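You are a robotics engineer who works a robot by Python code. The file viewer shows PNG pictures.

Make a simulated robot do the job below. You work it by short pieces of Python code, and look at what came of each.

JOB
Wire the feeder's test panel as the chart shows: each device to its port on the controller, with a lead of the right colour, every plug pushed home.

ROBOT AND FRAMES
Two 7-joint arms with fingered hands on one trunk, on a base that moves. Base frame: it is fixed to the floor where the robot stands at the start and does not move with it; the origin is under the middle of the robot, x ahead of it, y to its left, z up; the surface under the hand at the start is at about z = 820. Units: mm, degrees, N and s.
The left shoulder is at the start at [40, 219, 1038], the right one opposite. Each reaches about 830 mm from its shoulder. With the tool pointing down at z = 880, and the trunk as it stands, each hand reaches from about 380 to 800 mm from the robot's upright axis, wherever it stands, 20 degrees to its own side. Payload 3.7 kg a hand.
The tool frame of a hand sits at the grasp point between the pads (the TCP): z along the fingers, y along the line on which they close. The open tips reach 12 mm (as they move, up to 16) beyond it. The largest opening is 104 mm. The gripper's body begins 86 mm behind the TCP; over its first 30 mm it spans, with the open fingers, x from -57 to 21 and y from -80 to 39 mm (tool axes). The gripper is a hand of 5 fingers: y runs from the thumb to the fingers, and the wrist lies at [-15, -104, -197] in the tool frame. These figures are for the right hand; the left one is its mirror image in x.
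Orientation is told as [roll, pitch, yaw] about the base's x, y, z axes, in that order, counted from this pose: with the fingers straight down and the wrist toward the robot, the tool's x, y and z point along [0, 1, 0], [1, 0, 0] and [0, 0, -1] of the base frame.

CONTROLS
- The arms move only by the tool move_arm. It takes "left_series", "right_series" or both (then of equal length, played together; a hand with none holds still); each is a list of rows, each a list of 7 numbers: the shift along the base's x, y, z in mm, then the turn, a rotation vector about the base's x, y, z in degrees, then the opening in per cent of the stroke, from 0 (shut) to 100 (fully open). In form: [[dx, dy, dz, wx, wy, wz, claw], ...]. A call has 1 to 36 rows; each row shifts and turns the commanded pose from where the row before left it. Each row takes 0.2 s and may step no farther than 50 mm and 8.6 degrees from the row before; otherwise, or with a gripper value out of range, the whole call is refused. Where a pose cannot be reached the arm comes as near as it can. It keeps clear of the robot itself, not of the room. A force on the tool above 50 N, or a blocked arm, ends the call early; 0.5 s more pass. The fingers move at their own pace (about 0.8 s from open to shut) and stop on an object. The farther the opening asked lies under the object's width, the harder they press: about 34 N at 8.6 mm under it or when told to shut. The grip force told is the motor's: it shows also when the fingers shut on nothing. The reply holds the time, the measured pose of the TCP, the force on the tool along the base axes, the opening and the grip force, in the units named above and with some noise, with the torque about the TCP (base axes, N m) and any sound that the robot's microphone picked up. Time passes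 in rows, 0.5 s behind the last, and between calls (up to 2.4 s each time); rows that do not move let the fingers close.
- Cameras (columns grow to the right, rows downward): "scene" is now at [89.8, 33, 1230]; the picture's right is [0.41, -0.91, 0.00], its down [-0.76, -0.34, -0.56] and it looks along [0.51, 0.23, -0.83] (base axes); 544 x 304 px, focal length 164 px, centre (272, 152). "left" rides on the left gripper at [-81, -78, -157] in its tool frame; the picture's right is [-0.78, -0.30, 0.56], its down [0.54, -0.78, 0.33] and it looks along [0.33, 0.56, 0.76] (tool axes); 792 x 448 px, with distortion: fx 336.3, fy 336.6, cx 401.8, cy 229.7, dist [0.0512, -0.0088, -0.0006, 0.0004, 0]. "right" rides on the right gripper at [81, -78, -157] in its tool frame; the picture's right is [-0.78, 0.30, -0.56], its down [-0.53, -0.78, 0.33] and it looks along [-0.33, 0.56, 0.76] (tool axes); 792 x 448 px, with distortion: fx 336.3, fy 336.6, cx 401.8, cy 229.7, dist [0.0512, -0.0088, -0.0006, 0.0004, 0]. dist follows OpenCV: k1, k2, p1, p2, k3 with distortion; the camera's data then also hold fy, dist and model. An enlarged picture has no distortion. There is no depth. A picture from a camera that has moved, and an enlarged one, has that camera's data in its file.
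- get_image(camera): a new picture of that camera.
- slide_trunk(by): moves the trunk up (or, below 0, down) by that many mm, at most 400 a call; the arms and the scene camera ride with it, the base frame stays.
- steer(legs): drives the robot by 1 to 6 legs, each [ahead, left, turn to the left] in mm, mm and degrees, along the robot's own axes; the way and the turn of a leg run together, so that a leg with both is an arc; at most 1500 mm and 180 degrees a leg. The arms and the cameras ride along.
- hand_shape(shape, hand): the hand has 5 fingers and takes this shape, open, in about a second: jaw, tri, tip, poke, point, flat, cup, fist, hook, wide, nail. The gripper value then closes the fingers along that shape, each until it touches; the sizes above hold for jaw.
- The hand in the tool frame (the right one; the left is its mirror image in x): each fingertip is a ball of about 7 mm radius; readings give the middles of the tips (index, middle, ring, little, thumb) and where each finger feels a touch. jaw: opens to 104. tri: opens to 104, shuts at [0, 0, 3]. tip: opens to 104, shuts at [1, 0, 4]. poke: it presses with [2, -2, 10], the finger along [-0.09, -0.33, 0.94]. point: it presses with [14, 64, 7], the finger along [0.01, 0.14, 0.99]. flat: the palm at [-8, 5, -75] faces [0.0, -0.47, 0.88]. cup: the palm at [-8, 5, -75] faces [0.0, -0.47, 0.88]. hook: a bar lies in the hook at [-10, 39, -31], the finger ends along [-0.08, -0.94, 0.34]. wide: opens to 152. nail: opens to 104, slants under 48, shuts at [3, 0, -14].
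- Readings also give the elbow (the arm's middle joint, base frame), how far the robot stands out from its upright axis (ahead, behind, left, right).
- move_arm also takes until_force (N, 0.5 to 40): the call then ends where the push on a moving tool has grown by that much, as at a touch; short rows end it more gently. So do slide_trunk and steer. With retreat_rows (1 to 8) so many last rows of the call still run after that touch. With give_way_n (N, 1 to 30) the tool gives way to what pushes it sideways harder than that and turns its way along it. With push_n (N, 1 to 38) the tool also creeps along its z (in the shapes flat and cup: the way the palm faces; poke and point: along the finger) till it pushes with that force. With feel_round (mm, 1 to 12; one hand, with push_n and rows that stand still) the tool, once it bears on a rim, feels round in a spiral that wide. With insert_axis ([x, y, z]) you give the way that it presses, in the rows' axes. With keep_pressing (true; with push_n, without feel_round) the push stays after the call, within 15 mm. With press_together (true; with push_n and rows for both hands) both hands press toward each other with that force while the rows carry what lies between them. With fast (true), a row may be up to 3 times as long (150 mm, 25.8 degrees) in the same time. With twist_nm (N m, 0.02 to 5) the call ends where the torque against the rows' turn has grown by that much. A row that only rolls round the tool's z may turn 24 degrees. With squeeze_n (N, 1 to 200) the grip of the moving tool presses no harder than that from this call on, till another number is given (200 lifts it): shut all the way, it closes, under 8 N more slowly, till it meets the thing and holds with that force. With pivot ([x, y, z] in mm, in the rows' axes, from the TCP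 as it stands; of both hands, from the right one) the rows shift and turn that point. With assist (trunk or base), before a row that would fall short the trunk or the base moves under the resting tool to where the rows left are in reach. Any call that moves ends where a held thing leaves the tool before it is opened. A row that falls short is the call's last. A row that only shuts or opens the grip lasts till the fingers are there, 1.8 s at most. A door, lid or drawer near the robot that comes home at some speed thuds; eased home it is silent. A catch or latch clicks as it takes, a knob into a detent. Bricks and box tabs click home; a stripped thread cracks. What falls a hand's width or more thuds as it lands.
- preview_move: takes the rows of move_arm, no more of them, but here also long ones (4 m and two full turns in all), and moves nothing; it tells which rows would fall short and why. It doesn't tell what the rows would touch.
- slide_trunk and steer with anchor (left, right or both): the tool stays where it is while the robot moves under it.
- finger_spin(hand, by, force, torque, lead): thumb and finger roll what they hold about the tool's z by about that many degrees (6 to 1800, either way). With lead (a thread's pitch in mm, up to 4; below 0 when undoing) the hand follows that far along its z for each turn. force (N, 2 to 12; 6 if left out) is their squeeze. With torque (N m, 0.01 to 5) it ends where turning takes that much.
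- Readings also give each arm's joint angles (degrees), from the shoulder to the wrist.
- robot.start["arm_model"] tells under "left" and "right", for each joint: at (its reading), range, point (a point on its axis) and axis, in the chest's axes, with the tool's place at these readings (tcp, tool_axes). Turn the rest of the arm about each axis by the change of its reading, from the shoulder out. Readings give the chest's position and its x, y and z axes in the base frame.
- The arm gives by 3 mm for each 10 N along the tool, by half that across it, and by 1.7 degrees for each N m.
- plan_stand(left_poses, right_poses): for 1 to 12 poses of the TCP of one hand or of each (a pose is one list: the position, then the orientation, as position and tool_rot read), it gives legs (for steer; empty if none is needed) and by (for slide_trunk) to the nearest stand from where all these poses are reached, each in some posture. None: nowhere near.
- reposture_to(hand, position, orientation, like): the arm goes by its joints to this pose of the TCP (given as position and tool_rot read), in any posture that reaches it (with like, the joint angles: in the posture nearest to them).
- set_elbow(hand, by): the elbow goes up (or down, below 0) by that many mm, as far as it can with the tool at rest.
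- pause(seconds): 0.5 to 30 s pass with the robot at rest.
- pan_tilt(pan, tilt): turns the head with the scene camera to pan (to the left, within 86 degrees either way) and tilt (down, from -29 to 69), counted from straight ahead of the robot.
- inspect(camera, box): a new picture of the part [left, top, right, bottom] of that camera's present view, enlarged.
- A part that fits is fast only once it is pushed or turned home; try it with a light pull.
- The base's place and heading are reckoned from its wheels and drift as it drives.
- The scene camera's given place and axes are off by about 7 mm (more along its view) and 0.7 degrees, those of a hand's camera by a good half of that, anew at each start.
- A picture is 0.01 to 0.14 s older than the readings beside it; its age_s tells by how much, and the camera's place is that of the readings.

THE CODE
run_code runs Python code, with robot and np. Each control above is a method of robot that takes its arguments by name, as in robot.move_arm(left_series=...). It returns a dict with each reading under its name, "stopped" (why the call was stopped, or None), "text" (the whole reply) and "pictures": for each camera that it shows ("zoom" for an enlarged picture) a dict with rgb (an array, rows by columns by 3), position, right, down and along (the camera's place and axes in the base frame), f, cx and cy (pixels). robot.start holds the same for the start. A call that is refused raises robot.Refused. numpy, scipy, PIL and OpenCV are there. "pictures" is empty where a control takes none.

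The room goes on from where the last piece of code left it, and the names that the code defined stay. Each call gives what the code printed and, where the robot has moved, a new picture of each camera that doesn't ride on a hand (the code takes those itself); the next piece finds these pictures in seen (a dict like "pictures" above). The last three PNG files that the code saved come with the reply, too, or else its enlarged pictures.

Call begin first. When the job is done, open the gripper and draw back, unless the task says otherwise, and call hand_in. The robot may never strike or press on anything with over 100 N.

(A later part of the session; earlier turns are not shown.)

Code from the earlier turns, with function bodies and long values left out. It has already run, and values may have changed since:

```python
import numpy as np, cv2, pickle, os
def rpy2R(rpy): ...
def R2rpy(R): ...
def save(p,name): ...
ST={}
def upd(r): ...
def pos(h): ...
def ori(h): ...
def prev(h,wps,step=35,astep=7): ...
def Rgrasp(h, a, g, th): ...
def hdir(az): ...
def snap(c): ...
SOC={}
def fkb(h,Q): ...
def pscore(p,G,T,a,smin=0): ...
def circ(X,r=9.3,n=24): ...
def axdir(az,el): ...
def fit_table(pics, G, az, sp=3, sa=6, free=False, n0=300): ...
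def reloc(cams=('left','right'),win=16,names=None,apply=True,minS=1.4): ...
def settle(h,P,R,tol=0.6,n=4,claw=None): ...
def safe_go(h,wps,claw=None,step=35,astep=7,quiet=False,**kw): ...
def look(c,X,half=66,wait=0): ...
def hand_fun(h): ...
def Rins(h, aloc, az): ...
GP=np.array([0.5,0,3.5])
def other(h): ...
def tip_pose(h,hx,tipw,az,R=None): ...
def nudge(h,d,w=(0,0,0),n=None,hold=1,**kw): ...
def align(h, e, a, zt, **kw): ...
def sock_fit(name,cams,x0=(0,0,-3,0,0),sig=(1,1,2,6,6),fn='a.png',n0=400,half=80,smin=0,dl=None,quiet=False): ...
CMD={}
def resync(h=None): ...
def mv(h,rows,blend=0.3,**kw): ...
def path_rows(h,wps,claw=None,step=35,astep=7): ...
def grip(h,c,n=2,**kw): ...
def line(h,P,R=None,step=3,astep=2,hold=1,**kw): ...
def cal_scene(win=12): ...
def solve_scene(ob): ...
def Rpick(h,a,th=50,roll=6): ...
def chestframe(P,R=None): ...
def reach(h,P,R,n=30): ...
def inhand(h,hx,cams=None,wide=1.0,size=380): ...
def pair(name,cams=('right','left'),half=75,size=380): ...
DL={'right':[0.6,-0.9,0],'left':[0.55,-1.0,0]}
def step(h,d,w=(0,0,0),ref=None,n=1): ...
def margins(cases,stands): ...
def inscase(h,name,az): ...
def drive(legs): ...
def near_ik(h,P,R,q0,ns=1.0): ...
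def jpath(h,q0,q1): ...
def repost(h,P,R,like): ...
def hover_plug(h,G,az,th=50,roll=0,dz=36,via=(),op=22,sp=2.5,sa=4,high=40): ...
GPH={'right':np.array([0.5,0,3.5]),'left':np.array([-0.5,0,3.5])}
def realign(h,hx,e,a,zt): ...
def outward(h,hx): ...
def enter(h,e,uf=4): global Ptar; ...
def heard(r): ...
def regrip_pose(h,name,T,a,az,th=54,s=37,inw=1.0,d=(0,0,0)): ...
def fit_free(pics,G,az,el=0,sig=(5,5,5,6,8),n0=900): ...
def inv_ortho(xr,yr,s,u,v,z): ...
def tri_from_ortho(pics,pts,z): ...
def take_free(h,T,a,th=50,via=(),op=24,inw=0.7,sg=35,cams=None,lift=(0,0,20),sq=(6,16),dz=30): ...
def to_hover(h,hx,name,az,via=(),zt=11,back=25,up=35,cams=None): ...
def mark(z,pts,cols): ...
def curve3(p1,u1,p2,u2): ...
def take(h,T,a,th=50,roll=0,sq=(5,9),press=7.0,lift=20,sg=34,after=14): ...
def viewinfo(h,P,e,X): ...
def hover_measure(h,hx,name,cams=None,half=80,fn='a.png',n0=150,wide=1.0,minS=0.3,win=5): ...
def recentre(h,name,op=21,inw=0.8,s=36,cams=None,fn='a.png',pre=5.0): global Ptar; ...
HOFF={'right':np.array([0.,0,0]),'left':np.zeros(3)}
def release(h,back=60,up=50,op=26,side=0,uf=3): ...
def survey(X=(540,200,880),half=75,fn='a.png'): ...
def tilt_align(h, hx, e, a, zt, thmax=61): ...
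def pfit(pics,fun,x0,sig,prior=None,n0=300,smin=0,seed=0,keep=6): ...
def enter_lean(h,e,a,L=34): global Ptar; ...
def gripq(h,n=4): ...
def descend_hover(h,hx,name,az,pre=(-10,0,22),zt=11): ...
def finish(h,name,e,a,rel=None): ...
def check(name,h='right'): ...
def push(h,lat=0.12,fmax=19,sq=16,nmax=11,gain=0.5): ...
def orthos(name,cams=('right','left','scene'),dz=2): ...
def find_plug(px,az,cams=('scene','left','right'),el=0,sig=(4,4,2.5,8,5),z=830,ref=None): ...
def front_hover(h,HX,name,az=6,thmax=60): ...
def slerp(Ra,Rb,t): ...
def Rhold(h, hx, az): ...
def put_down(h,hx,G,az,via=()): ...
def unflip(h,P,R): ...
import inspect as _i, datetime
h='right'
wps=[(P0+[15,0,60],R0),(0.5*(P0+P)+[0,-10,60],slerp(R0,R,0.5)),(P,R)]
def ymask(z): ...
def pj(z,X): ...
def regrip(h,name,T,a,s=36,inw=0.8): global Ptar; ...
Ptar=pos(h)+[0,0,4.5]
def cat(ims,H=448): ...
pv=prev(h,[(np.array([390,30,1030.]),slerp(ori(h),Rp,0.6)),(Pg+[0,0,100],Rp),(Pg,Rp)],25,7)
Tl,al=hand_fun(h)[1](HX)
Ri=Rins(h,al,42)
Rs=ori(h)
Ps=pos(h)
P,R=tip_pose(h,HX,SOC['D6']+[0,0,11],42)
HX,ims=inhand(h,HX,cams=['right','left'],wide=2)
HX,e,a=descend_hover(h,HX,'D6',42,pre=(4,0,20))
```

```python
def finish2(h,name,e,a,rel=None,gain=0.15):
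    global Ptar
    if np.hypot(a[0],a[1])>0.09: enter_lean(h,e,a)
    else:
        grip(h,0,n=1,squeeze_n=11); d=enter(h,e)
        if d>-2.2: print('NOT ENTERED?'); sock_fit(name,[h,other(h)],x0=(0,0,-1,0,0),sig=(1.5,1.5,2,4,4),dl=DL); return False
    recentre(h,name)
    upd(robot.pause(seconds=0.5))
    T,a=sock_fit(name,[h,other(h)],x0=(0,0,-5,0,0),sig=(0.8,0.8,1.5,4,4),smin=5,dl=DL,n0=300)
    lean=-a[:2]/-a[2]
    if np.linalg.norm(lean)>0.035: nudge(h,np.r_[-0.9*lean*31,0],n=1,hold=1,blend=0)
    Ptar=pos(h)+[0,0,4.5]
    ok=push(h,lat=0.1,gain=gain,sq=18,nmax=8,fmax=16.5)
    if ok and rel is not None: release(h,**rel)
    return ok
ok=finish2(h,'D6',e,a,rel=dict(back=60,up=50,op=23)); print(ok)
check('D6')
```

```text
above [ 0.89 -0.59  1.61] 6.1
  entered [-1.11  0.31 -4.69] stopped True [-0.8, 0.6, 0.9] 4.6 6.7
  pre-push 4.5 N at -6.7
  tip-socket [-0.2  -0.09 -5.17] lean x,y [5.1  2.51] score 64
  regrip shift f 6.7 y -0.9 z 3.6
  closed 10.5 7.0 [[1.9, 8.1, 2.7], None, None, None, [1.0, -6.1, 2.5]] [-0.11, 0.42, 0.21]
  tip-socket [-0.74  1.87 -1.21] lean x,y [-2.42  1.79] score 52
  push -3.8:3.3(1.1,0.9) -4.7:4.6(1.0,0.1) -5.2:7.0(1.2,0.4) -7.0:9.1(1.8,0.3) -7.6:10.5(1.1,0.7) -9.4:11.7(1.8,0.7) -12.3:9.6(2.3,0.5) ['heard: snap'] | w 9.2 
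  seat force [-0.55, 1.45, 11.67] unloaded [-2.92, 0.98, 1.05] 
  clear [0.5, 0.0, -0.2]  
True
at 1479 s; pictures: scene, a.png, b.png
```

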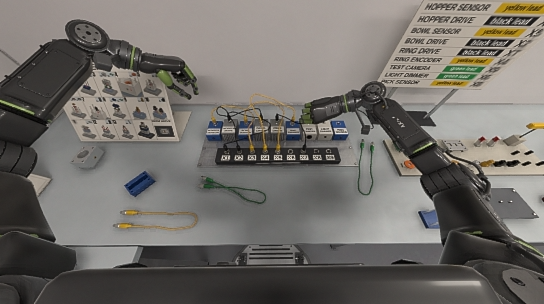

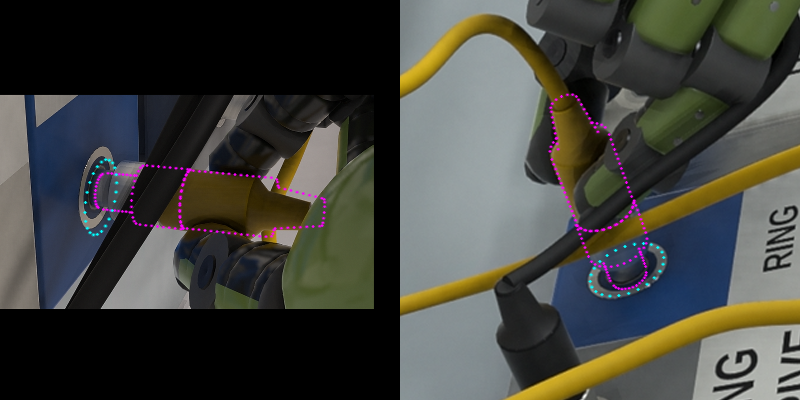

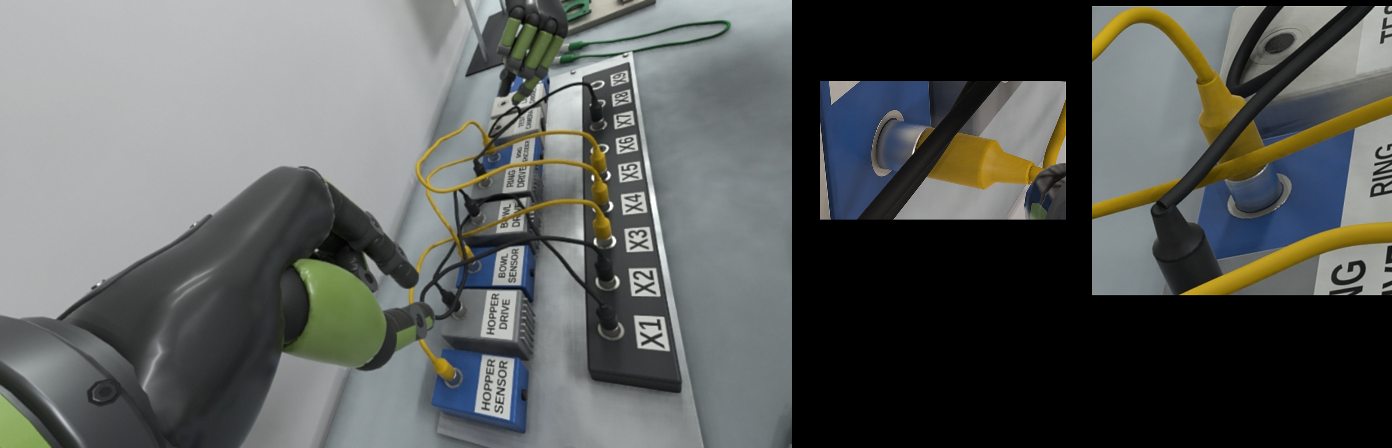

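```python
r=line(h,CMD[h][0]+[-40,-25,120],step=8,hold=0,until_force=3); print(r['stopped'],pos(h))
safe_go(h,[(np.array([520,-170,1040.]),rpy2R([-25,0,80]))],step=25,quiet=True)
pl,pr_,zs=survey((500,-120,860),75)
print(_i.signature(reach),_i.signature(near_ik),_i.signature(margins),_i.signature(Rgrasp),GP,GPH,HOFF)
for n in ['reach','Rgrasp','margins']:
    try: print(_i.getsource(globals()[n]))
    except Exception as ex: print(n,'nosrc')
```

```text
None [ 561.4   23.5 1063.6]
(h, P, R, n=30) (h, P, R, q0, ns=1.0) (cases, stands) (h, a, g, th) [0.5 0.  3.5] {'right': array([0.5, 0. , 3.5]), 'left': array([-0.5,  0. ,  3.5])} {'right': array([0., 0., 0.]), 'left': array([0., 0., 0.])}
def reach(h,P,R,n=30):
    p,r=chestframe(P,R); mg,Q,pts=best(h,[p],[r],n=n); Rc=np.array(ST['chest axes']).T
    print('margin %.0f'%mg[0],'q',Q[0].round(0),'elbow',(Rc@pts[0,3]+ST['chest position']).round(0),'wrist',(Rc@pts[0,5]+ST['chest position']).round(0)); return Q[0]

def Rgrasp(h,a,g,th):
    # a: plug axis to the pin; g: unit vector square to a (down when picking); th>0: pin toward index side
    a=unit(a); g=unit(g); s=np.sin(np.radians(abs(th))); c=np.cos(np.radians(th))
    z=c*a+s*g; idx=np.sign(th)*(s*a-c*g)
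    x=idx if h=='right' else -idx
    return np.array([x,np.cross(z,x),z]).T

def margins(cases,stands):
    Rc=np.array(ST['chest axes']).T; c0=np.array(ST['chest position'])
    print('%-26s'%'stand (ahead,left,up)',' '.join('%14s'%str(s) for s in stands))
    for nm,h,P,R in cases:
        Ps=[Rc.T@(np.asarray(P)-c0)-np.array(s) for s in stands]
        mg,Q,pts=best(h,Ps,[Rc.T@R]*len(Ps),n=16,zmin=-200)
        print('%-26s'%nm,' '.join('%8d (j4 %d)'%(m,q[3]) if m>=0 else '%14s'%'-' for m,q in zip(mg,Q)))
at 1488 s; pictures: scene, a.png, b.png
```

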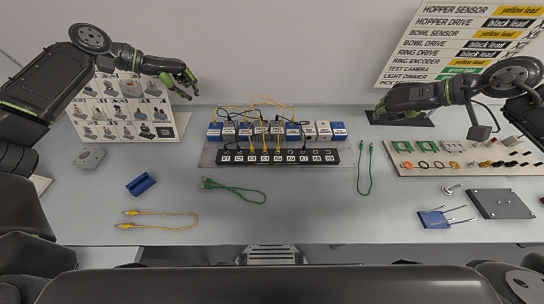

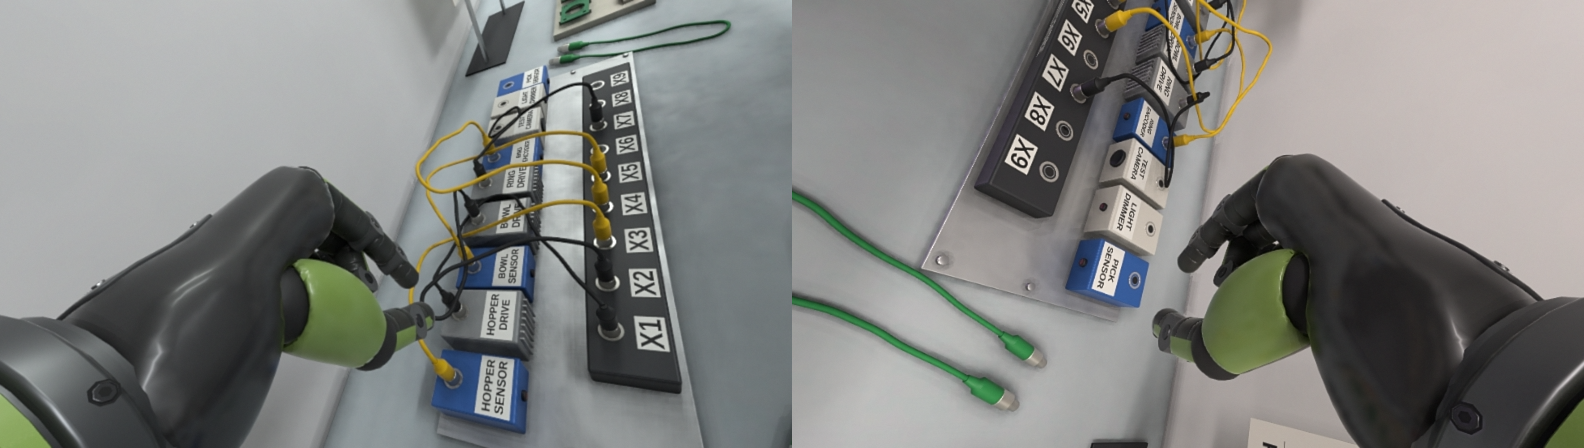

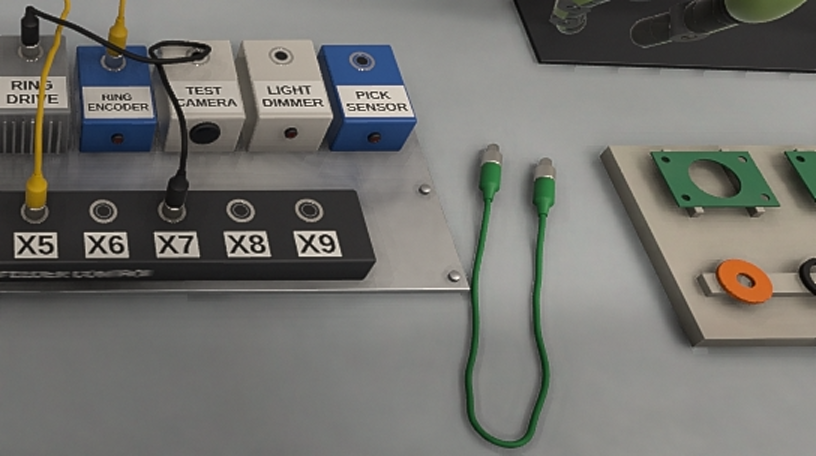

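```python
TA,aA,xA,i1=find_plug([0,0],-17,cams=('scene','right'),ref=[575,-208,829])
TB,aB,xB,i2=find_plug([0,0],-20,cams=('scene','right'),ref=[560,-245,829])
save(cat(i1+i2,260),'a.png')
cases=[]
for G in ((350,-20),(380,-150)):
  for rho in (-45,-25,0):
    for psi in (165,185,205):
        cases.append(('%s r%d y%d'%(G,rho,psi),'right',np.array([G[0],G[1],831.]),rpy2R([rho,0,psi])))
margins(cases,[(0,0,0),(-80,0,0),(0,0,-100),(0,0,50)])
```

```text
plug [ 578.89 -210.5   825.39  -17.04    1.38] score 93 tip [ 611.39 -220.46  826.21]
plug [ 567.91 -249.47  824.7   -16.87    0.59] score 94 tip [ 600.44 -259.33  825.05]
stand (ahead,left,up)           (0, 0, 0)    (-80, 0, 0)   (0, 0, -100)     (0, 0, 50)
(350, -20) r-45 y165             37 (j4 106)       44 (j4 88)       27 (j4 116)       44 (j4 99)
(350, -20) r-45 y185             37 (j4 97)       28 (j4 76)       29 (j4 106)       40 (j4 90)
(350, -20) r-45 y205             26 (j4 90)       18 (j4 66)       20 (j4 99)       28 (j4 82)
(350, -20) r-25 y165             34 (j4 109)       40 (j4 90)       26 (j4 117)       40 (j4 103)
(350, -20) r-25 y185             36 (j4 103)       30 (j4 83)       30 (j4 111)       36 (j4 97)
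(350, -20) r-25 y205             28 (j4 99)       22 (j4 78)       23 (j4 107)       31 (j4 93)
(350, -20) r0 y165               36 (j4 105)       30 (j4 85)       28 (j4 112)       36 (j4 99)
(350, -20) r0 y185               30 (j4 104)       25 (j4 83)       24 (j4 110)       32 (j4 98)
(350, -20) r0 y205               26 (j4 105)       22 (j4 85)       20 (j4 111)       26 (j4 99)
(380, -150) r-45 y165            34 (j4 87)       27 (j4 67)       24 (j4 97)       37 (j4 80)
(380, -150) r-45 y185            22 (j4 80)       14 (j4 55)       14 (j4 90)       25 (j4 72)
(380, -150) r-45 y205            15 (j4 75)        6 (j4 47)       14 (j4 85)       18 (j4 68)
(380, -150) r-25 y165            34 (j4 95)       27 (j4 74)       20 (j4 102)       38 (j4 89)
(380, -150) r-25 y185            25 (j4 91)       20 (j4 69)       15 (j4 98)       27 (j4 85)
(380, -150) r-25 y205            20 (j4 90)       15 (j4 67)       12 (j4 98)       23 (j4 84)
(380, -150) r0 y165              27 (j4 97)       23 (j4 75)       17 (j4 103)       29 (j4 91)
(380, -150) r0 y185              23 (j4 98)       20 (j4 77)       14 (j4 105)       24 (j4 93)
(380, -150) r0 y205              20 (j4 102)       18 (j4 82)       12 (j4 109)       20 (j4 97)
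at 1488 s; pictures: a.png
```

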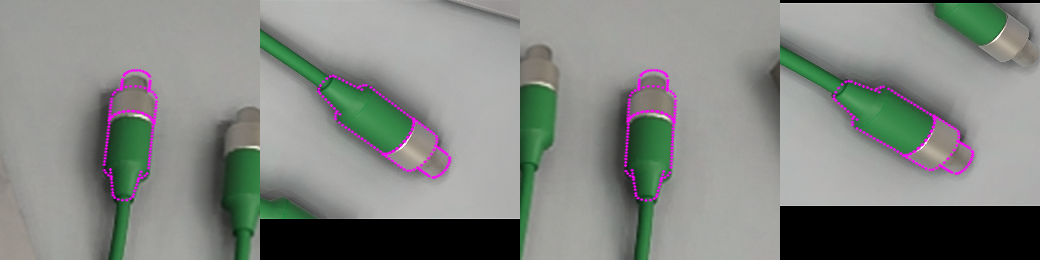

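```python
T,a,im=hover_plug('right',[578,-210],-17,th=-65,sp=3.5,high=60,dz=40)
save(cat([im,snap('left')['rgb'],look('scene',pos(h),45)['rgb']],380),'a.png'); print(R2rpy(ori(h)))
```

```text
plug [ 576.11 -210.31  -16.76] score 58 q [37.2, 72.0, -46.9, 88.8, -78.2, 44.3, 102.7] elbow [189.4, -368.6, 1105.1]
[-25.1   0.2  72.8]
at 1491 s; pictures: scene, a.png
```

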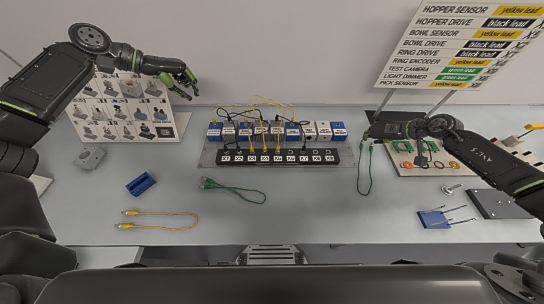

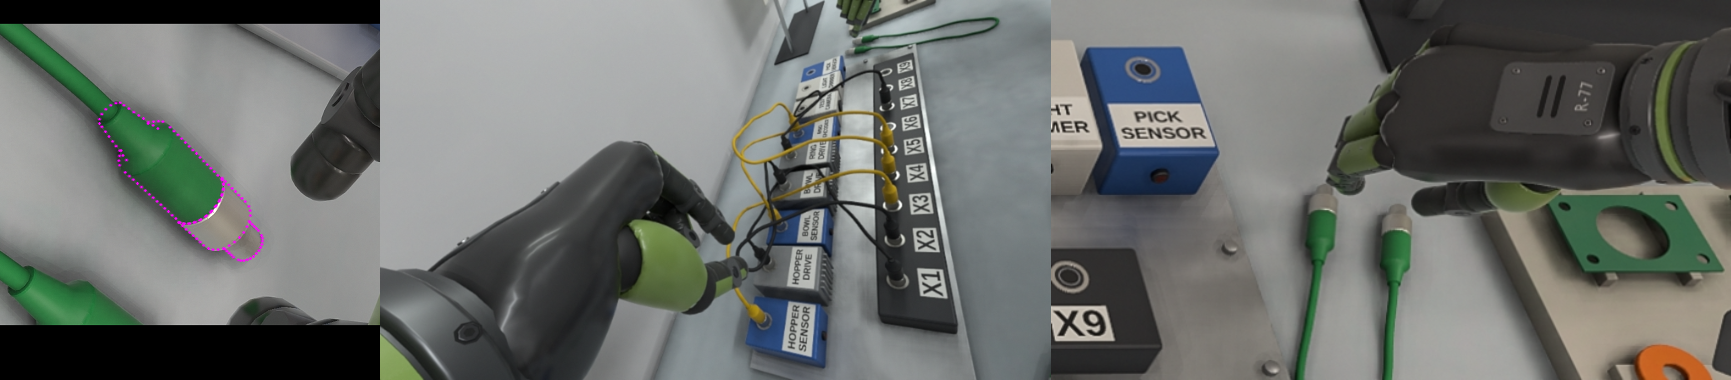

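```python
ok=take('right',T,a,th=-65,after=20)
print(ok)
gripq('right',3)
HX,ims=inhand('right',[0,0.3,5,-65,0],cams=['right'])
save(cat([ims[0],look('scene',pos(h),45)['rgb']],380),'a.png')
```

```text
touch at [ 575.  -207.9  833.5] rel [0.83 1.82 1.62] True rot err [0.15 0.16 0.26]
pressed [0.23 1.12 0.02] F 6.6 [[2.7, 20.6, 12.4], None, None, None, [2.8, -23.1, 11.7]]
closed 5 11.1 4.8 [[2.2, 11.0, 7.9], None, None, None, [0.8, -8.2, 4.8]] [-0.5, 0.74, 6.07]
closed 9 7.1 9.1 [[1.5, 10.4, 9.1], None, None, None, [0.1, -5.9, 3.8]] [-0.22, 0.61, 6.65]
lifted 5.8 4.3 [-0.4, 12.3, 4.4] [-0.1, -11.2, 3.2] 
firm 5.5 8.6 [[-0.1, 8.0, 4.5], None, None, None, [-0.1, -5.3, 2.8]]
True
  contacts [0.17 8.23 4.23] [-0.07 -6.47  3.2 ] span 14.7 gf 9.0
in hand [  2.27   0.63   3.54 -64.95   0.35] score 37 outward 0.8 held at 31.6 w 5.5 gf 9.1
at 1504 s; pictures: scene, a.png
```

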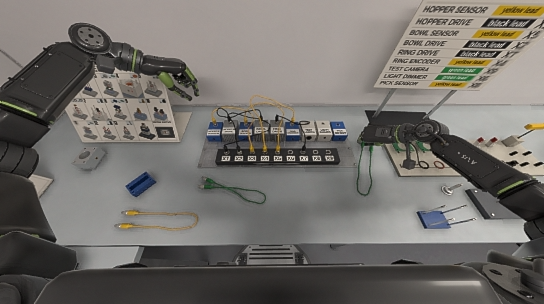

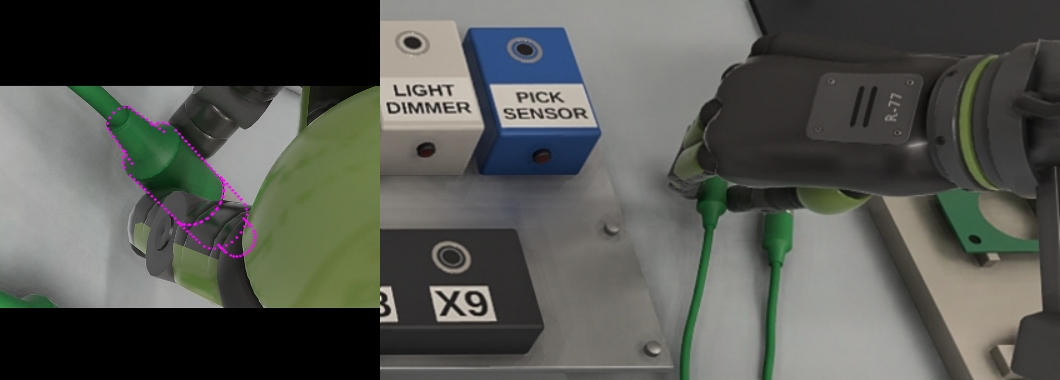

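```python
hx=np.array([0.5,0.3,4.5,-65,0])
via=[(np.array([565,-200,930.]),Rhold(h,hx,-10)),(np.array([500,-130,945.]),Rhold(h,hx,30)),(np.array([420,-65,935.]),Rhold(h,hx,75))]
put_down(h,hx,(345,-25),110,via=via)
pl,pr_,zs=survey((450,-120,840),75)
```

```text
down [-0.48  0.46  0.71] True
at 1519 s; pictures: scene, a.png, b.png
```

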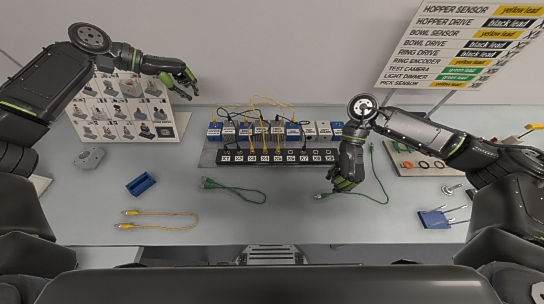

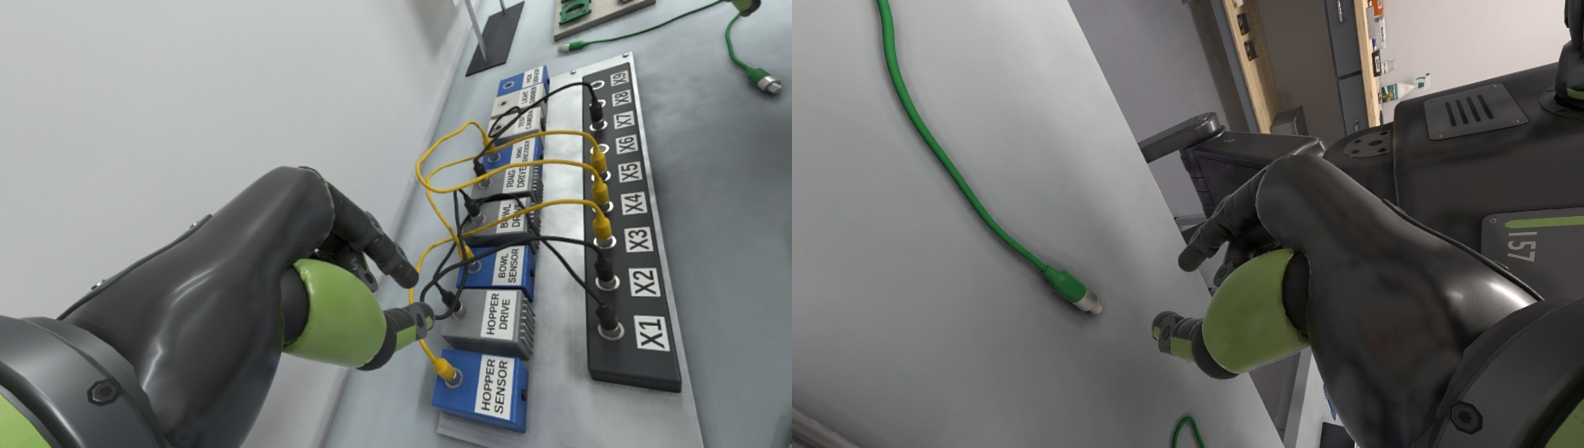

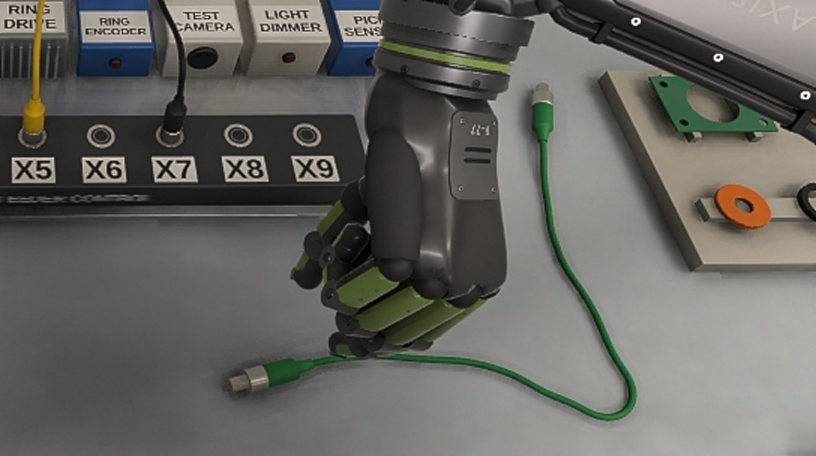

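```python
T,a,x,ims=find_plug([0,0],110,cams=('scene','right'),ref=[345,-25,829])
G=T-34*a; az=np.degrees(np.arctan2(a[1],a[0]))%360
Rp=Rpick(h,hdir(az),50,0)
via=[(np.array([360,-60,980.]),rpy2R([-10,0,150])),(np.array([360,-60,980.]),rpy2R([15,0,85]))]
T,a,im=hover_plug('right',G[:2],az,sp=3.5,high=60,via=via)
save(cat([im]+ims,380),'a.png')
```

```text
plug [344.08 -24.49 826.89 109.02   0.34] score 114 tip [333.     7.65 827.09]
plug [343.41 -25.19 108.45] score 67 q [-53.7, 98.6, 4.4, 132.0, -51.2, -3.5, 163.9] elbow [166.3, -384.6, 1201.0]
at 1527 s; pictures: scene, a.png
```

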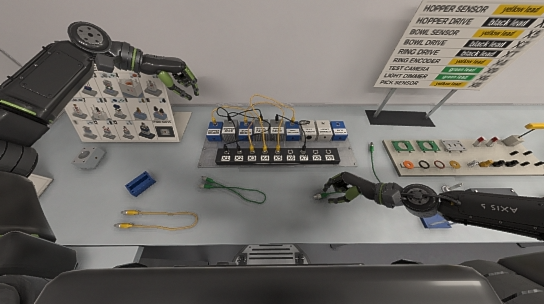

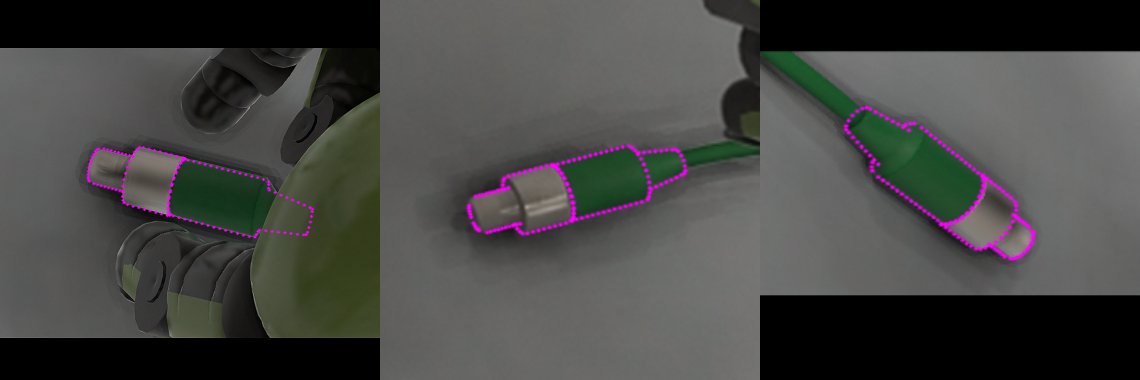

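```python
ok=take('right',T,a,after=20)
print(ok)
gripq('right',3)
HX,ims=inhand('right',[0,0.3,5,50,0],cams=['right'])
save(cat([ims[0],look('scene',pos(h),45)['rgb']],380),'a.png')
P,R=tip_pose(h,HX,SOC['X9']+[-15,-10,70],20)
Rs=ori(h); Ps=pos(h)
wps=[(Ps+[15,-10,70],Rs),(0.5*(Ps+P)+[0,-10,70],slerp(Rs,R,0.5)),(P,R)]
pv=prev(h,wps,20,6); print(pv['text'][:400])
```

```text
touch at [341.7 -29.  849.3] rel [-2.86 -0.36 18.44] False rot err [-0.7   0.19 -0.24]
Traceback (most recent call last):
  File "code201", line 2, in <module>
    ok=take('right',T,a,after=20)
  File "code86", line 8, in take
    if pos(h)[2]-Pg[2]>4: raise RuntimeError('touched too early')
                          ^^^^^^^^^^^^^^^^^^^^^^^^^^^^^^^^^^^^^^^
RuntimeError: touched too early
at 1530 s; pictures: scene
```

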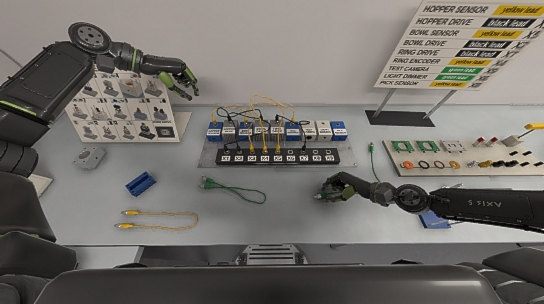

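```python
r=upd(robot.pause(seconds=0.5)); print(r[h+'_joint angles'],r[h+'_elbow'],r[h+'_mean force'],pos(h),CMD[h][0])
print([j['range'] for j in robot.start['arm_model']['right']['joints']] if 'joints' in robot.start['arm_model']['right'] else robot.start['arm_model']['right'])
resync(h)
Rp=Rpick(h,a,50,0); Pg=T-34*a-Rp@GP
print(prev(h,[(Pg+[0,0,-5],Rp)],5,3)['text'][:600])
reach(h,Pg,Rp)
margins([('pick',h,Pg,Rp)],[(0,0,0),(-80,0,0),(-140,0,0),(0,0,50)])
```

```text
[-66.5, 103.1, 14.4, 129.5, -58.6, -8.1, 172.9] [187.2, -382.4, 1199.5] [-0.09, -0.04, 0.2] [341.4 -29.  849.3] [341.7 -29.  849.3]
{'at': [97.61, 17.87, -62.89, 111.13, 68.02, -114.42, 81.71], 'range': [[-66.0, 170.0], [-23.0, 147.0], [-147.0, 147.0], [2.0, 144.0], [-164.0, 164.0], [-115.0, 115.0], [-172.0, 172.0]], 'point': [[39.3, -152.1, 0.4], [39.3, -220.7, 0.3], [129.1, -249.9, 12.3], [342.7, -301.1, 50.1], [348.4, -216.4, 94.5], [319.7, -37.2, 176.3], [352.8, -37.1, 132.4]], 'axis': [[0.0, -1.0, -0.0015], [0.133, 0.0014, -0.9911], [0.9433, -0.3071, 0.1262], [-0.257, -0.435, 0.863], [-0.144, 0.9003, 0.4109], [0.7899, -0.1455, 0.5957], [0.6022, 0.0014, -0.7983]], 'slides': [False, False, False, False, False, False, False], 'tcp': [424.3, -21.8, -20.9], 'tool_axes': [[0.0002, 1.0, 0.0019], [1.0, -0.0002, 0.0005], [0.0005, 0.0019, -1.0]]}
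right hand would fall short: row 1, 2, 3, 4, 5 (row 1: joint 1, 7 at its end (1 is at the shoulder); short by 4.0 mm and 0.0 degrees; another posture of the arm reaches the last pose; with assist the robot looks for a place from which the rows are in reach)
right fingertips at the last pose, as now bent (base frame): [[360.0, -21.0, 823.0], [352.0, -66.0, 857.0], [354.0, -83.0, 852.0], [357.0, -96.0, 851.0], [325.0, -33.0, 824.0]]
margin 18 q [-26.  33.  10. 126.  72. -61.   6.] elbow [   7. -268.  941.] wrist [ 289. -193.  972.]
stand (ahead,left,up)           (0, 0, 0)    (-80, 0, 0)   (-140, 0, 0)     (0, 0, 50)
pick                             17 (j4 126)       30 (j4 113)       41 (j4 102)       26 (j4 117)
at 1530 s; pictures: scene
```

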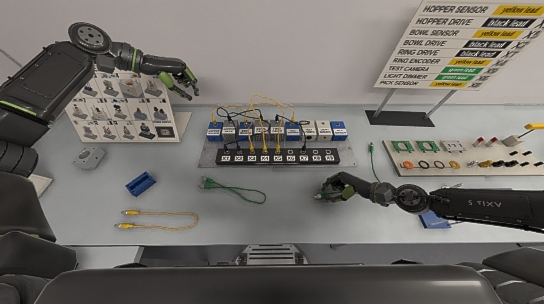

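```python
safe_go(h,[(pos(h)+[0,-10,50],Rp),(np.array([420,-80,1050.]),Rp)],step=25)
drive([[-80,0,0]])
print(pos(h),pos('left'))
q=np.array(ST[h+'_joint angles']); Pn=np.array([345,-70,1040.])
qb=near_ik(h,Pn,Rp,[10,40,-15,115,75,-60,5]); print(q,qb.round(0))
jp=np.linspace(q,qb,12); out=fkb(h,jp); p=out[0]@np.array(ST['chest axes'])+ST['chest position']; print(p.round(0))
```

```text
right t 1532.5 P [420.0, -81.2, 1052.2] rpy [40.0, 0.3, 18.2] F [0.7, 0.4, 0.1] T [-0.01, -0.02, -0.01] w 20.4 gf 0.1 q [-0.2, 119.2, -17.7, 124.3, -9.5, 24.9, 154.7] 
   > right joints allow a turn about the tool's z of: [30.0, -30.0]
   elbow [134.0, -359.0, 1334.8]
drive None [-54.9, 126.1, 5.0] []
[ 340.9  -88.9 1052.3] [ 477.9  419.9 1057.2]
err 0.000 margin 18 q [  2.  71.   9. 126.  99. -61.  31.] elbow [  59. -387. 1085.] wrist [ 290. -234. 1181.]
[ -0.2 119.  -17.8 124.2  -9.6  25.  154.5] [  2.  71.   9. 126.  99. -61.  31.]
[[ 342.  -91. 1051.]
 [ 376.  -79. 1074.]
 [ 407.  -78. 1094.]
 [ 432.  -84. 1107.]
 [ 451.  -96. 1111.]
 [ 462. -107. 1107.]
 [ 464. -115. 1095.]
 [ 456. -117. 1078.]
 [ 440. -112. 1061.]
 [ 415. -101. 1047.]
 [ 383.  -86. 1040.]
 [ 345.  -70. 1040.]]
at 1535 s; pictures: scene
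```

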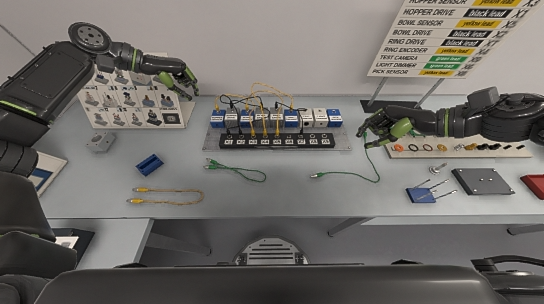

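```python
repost(h,Pn,Rp,qb)
safe_go('left',[(np.array([455,260,1080.]),rpy2R([-15,-8,-55]))],step=30,quiet=True)
IM=reloc(cams=('left',),win=8)
ob,_=cal_scene(win=8); solve_scene(ob)
T,a,im=hover_plug('right',[343.5,-25],108.5,sp=4,high=60)
Rp=Rpick(h,a,50,0); Pg=T-34*a-Rp@GP
print(prev(h,[(Pg+[0,0,-5],Rp)],5,3)['text'][:200])
save(cat([im,snap('left')['rgb']],380),'a.png')
```

```text
right t 1538.0 P [345.6, -70.4, 1040.5] rpy [39.7, 0.0, 18.4] F [0.3, 0.8, 0.4] T [0.03, 0.01, 0.01] w 20.4 gf 0.1 q [1.6, 70.7, 9.8, 125.5, 99.4, -61.4, 31.0] 
   elbow [56.5, -384.5, 1085.0]
left [1.67 0.08 0.  ] 12
reloc [ 1.59  0.19 -0.1 ] n 8 res 0.14926241935393114
scene cal [ 2.21 -7.74 -6.59 -0.48  0.32  0.41] 15 0.09553321325965437
plug [344.32 -25.07 109.59] score 63 q [-9.6, 55.6, -7.4, 121.1, 79.1, -46.8, 19.4] elbow [19.6, -349.8, 1003.1]
every row is in reach
right fingertips at the last pose, as now bent (base frame): [[360.0, -19.0, 822.0], [353.0, -64.0, 855.0], [356.0, -81.0, 850.0], [359.0, -94.0, 849.0], [326.0, -32.0, 822.0]]
at 1544 s; pictures: scene, a.png
```

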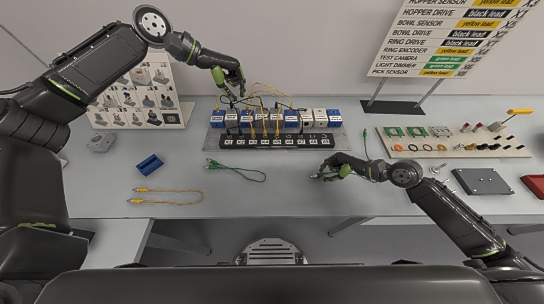

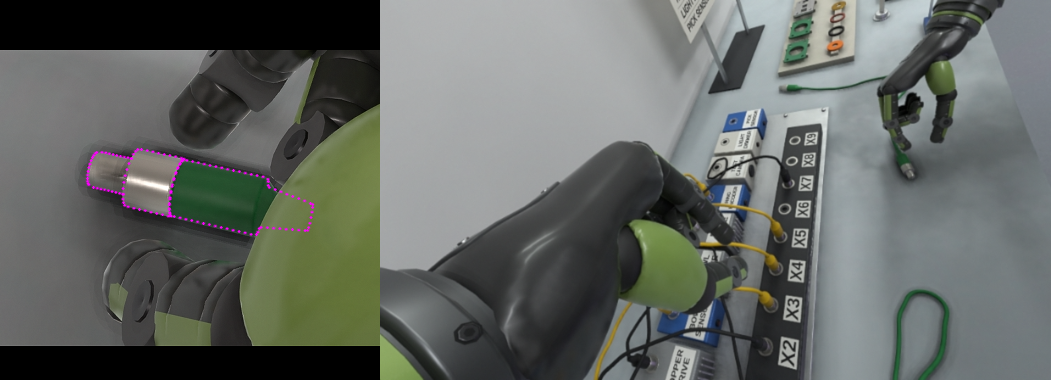

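```python
ok=take('right',T,a,after=20)
print(ok)
gripq('right',3)
HX,ims=inhand('right',[0,0.3,5,50,0],cams=['right'])
save(cat([ims[0],snap('left')['rgb']],380),'a.png')
P,R=tip_pose(h,HX,SOC['X9']+[-15,-10,70],20)
Rs=ori(h); Ps=pos(h)
wps=[(Ps+[15,-10,70],Rs),(0.5*(Ps+P)+[0,-10,70],slerp(Rs,R,0.5)),(P,R)]
pv=prev(h,wps,20,6); print(pv['text'][:400])
```

```text
touch at [342.3 -27.  832.8] rel [-3.23  1.49  1.94] True rot err [0.09 0.03 0.11]
pressed [0.07 1.79 0.84] F 6.8 [[-5.0, 19.6, 12.3], None, None, None, [-5.6, -22.9, 12.3]]
closed 5 5.3 4.9 [[0.7, 7.1, 6.0], None, None, None, [-0.5, -12.5, 7.3]] [-0.02, -0.71, 7.16]
closed 9 4.4 9.2 [[-0.8, 6.2, 6.0], None, None, None, [0.8, -10.1, 3.6]] [-0.36, 0.58, 6.75]
lifted 5.3 3.2 [1.3, 10.0, 5.3] [1.3, -13.9, 4.2] 
firm 4.8 9.3 [[2.2, 5.7, 4.9], None, None, None, [1.6, -7.4, 3.9]]
True
  contacts [2.17 5.8  5.03] [ 1.6  -8.27  4.07] span 14.1 gf 8.7
in hand [-0.78  0.59  7.32 52.03  0.12] score 53 outward 4.4 held at 33.5 w 4.4 gf 9.6
every row is in reach
right fingertips at the last pose, as now bent (base frame): [[492.0, -56.0, 959.0], [456.0, -82.0, 1005.0], [461.0, -82.0, 1023.0], [464.0, -82.0, 1036.0], [498.0, -79.0, 959.0]]
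at 1558 s; pictures: scene, a.png
```

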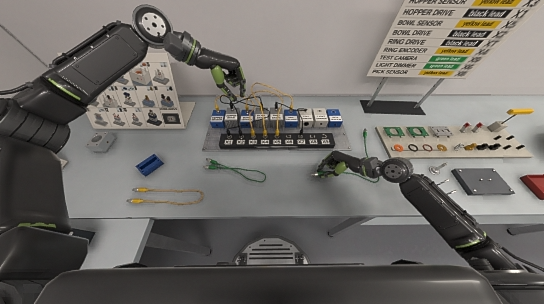

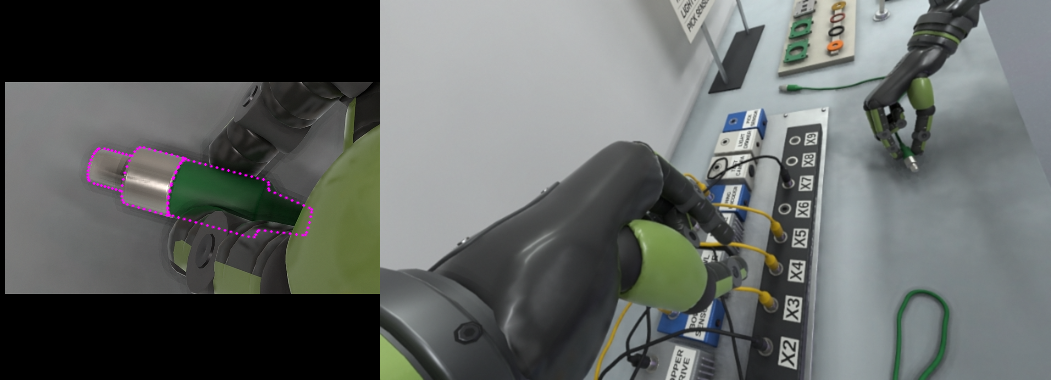

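```python
safe_go(h,wps,step=20,astep=6)
HX,ims=inhand(h,HX,cams=['right','left'],wide=1.6)
pl,pr_,zs=survey((480,-100,860),75)
save(cat(ims,380),'c.png')
```

```text
right t 1563.1 P [494.5, -65.9, 962.5] rpy [-51.8, 0.0, 110.0] F [0.2, -0.2, -0.8] T [0.02, -0.01, 0.02] w 3.4 gf 9.0 q [24.5, 49.9, -14.4, 102.8, 93.9, -62.4, -105.9] 
   > right_touch: [[3.2, 5.8, 5.4], -, -, -, [3.6, -7.6, 3.7]]
   > right joints allow a turn about the tool's z of: [110.0, -200.0]
   elbow [132.6, -319.8, 1005.3]
in hand [ 0.66 -1.86  6.04 51.55  3.28] score 99 outward 2.4 held at 33.3 w 3.4 gf 9.5
at 1564 s; pictures: scene, a.png, b.png, c.png
```

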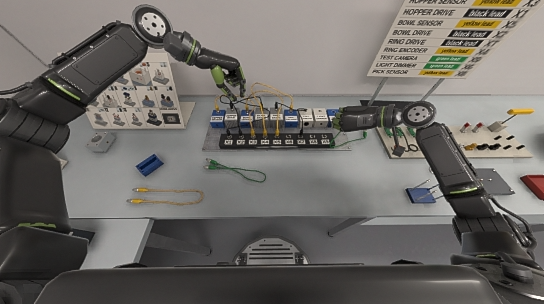

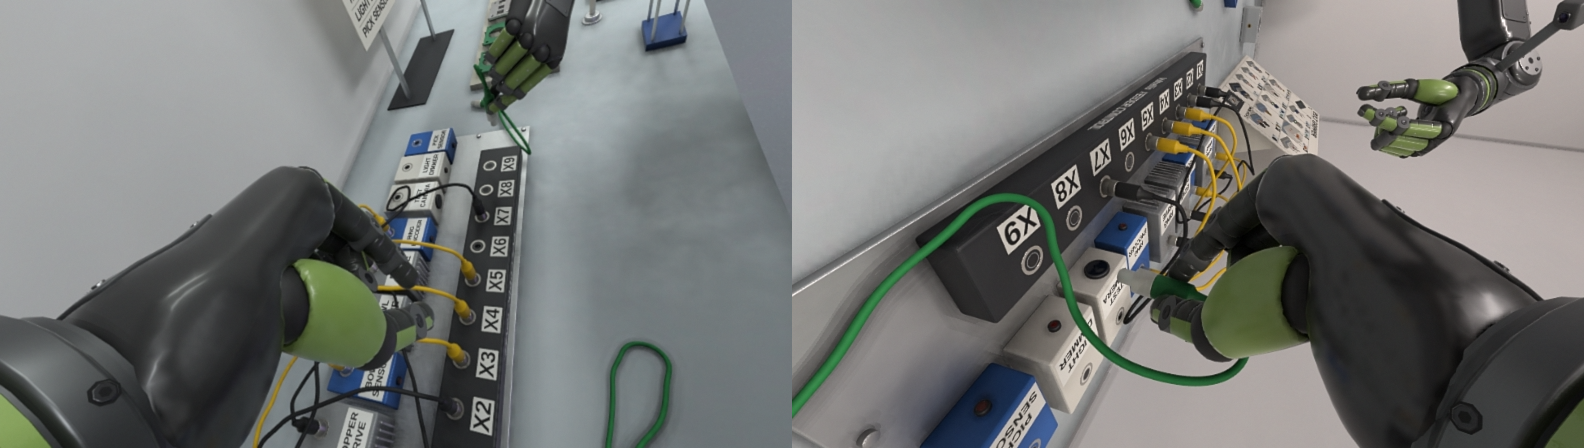

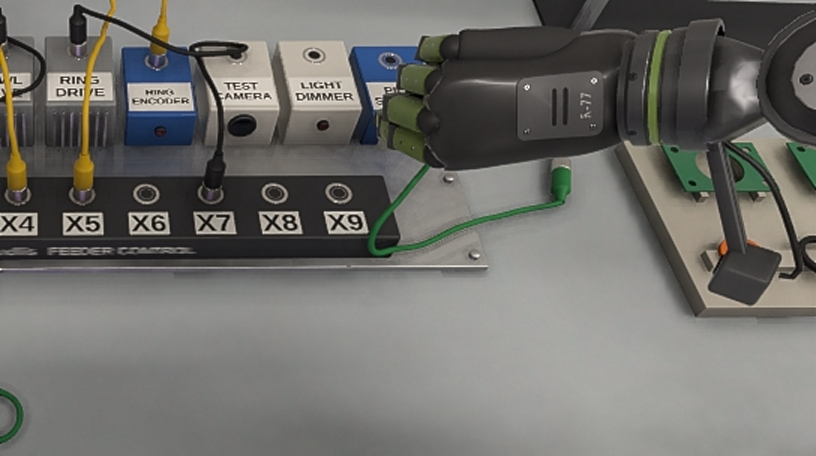

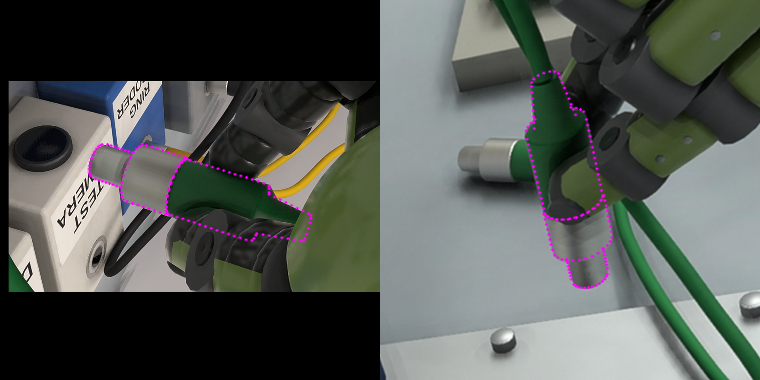

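```python
HX,e,a=descend_hover(h,HX,'X9',20,pre=(-4,-4,20))
save(np.concatenate(orthos('X9'),1),'b.png')
```

```text
F [-0.4, -0.3, -0.2]
  ring right 1.06 [ 0.1 -2.2]  ring left 5.40 [0.06 0.31]
  hx [ 0.75 -2.37  5.54 51.77  2.46] score 88 tip-socket [-1.1   0.65 11.15] axis [ 0.   -0.01 -1.  ]
  outward 1.6 held at 33.1 w 4.3 gf 9.0 q [25.0, 44.6, -19.2, 95.2, 90.6, -61.6, -115.4]
at 1568 s; pictures: scene, a.png, b.png
```

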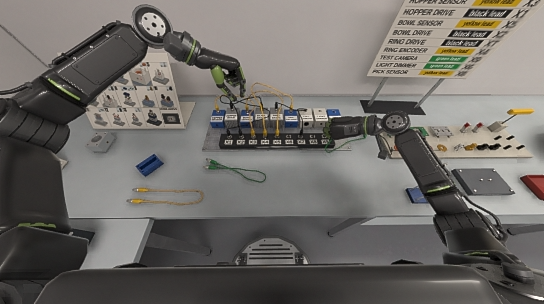

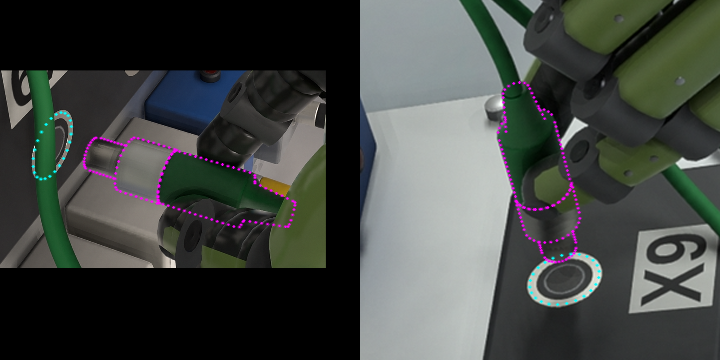

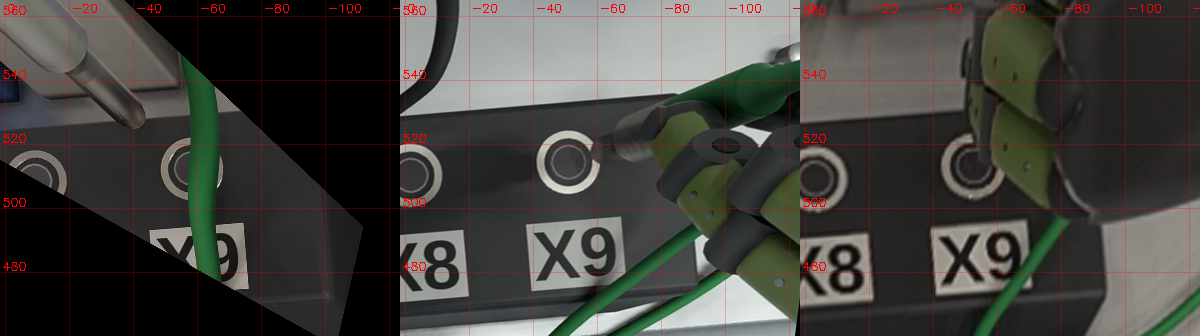

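```python
ok=finish2(h,'X9',e,a,rel=dict(back=60,up=50,op=23)); print(ok)
check('X9')
```

```text
above [-1.3  -0.75  3.95] 3.4
  entered [-1.7  -0.65 -4.45] stopped True [0.1, 0.1, 1.8] 4.1 5.4
  pre-push 5.1 N at -6.9
  tip-socket [-1.07  1.39 -4.13] lean x,y [ 0.09 -0.02] score 86
  regrip shift f 4.1 y 0.9 z 2.8
  closed 8.3 15.9 [[2.6, 6.5, 4.1], None, None, None, [0.2, -6.5, 3.1]] [0.12, 0.07, 0.57]
  tip-socket [-0.59  0.11 -5.12] lean x,y [-2.04  4.77] score 75
  push -4.8:4.3(1.0,0.3) -4.9:7.2(1.7,0.3) -7.3:9.4(1.9,0.5) -7.8:10.6(2.4,0.5) -11.5:9.2(1.8,0.1) ['heard: snap'] | w 8.4 
  seat force [-0.92, 1.01, 9.78] unloaded [-1.26, 0.75, 1.09] 
  clear [0.3, -0.2, -0.6]  
True
at 1597 s; pictures: scene, a.png, b.png
```

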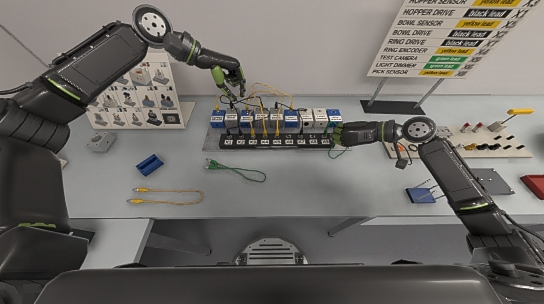

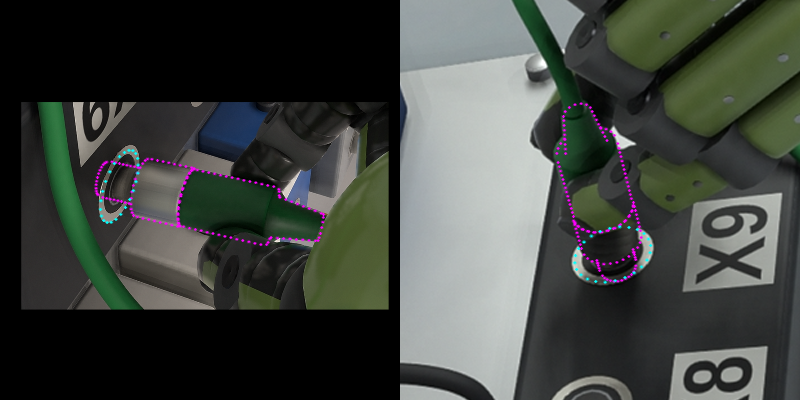

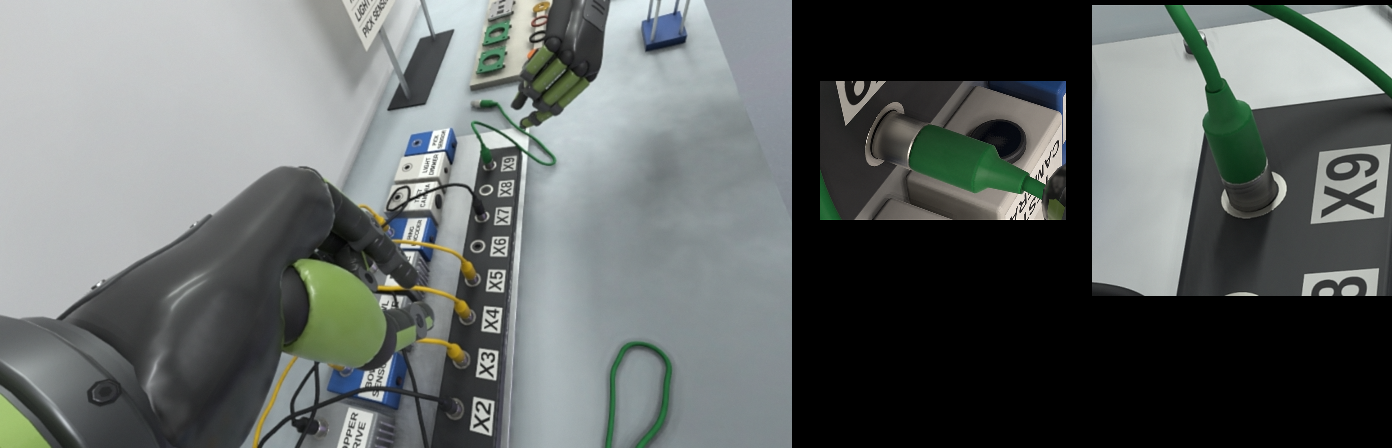

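```python
r=line(h,CMD[h][0]+[-20,-10,100],step=8,hold=0,until_force=3); print(r['stopped'],pos(h))
safe_go(h,[(np.array([530,-230,1020.]),rpy2R([-25,0,75]))],step=25,quiet=True)
TB,aB,xB,i2=find_plug([0,0],-12,cams=('scene','right'),ref=[567,-249,829])
pl,pr_,zs=survey((500,-140,860),70)
save(cat(i2,260),'c.png')
```

```text
None [ 440.4  -85.  1034.5]
plug [ 567.57 -249.13  824.48  -14.46    1.07] score 108 tip [ 600.48 -257.62  825.11]
at 1605 s; pictures: scene, a.png, b.png, c.png
```

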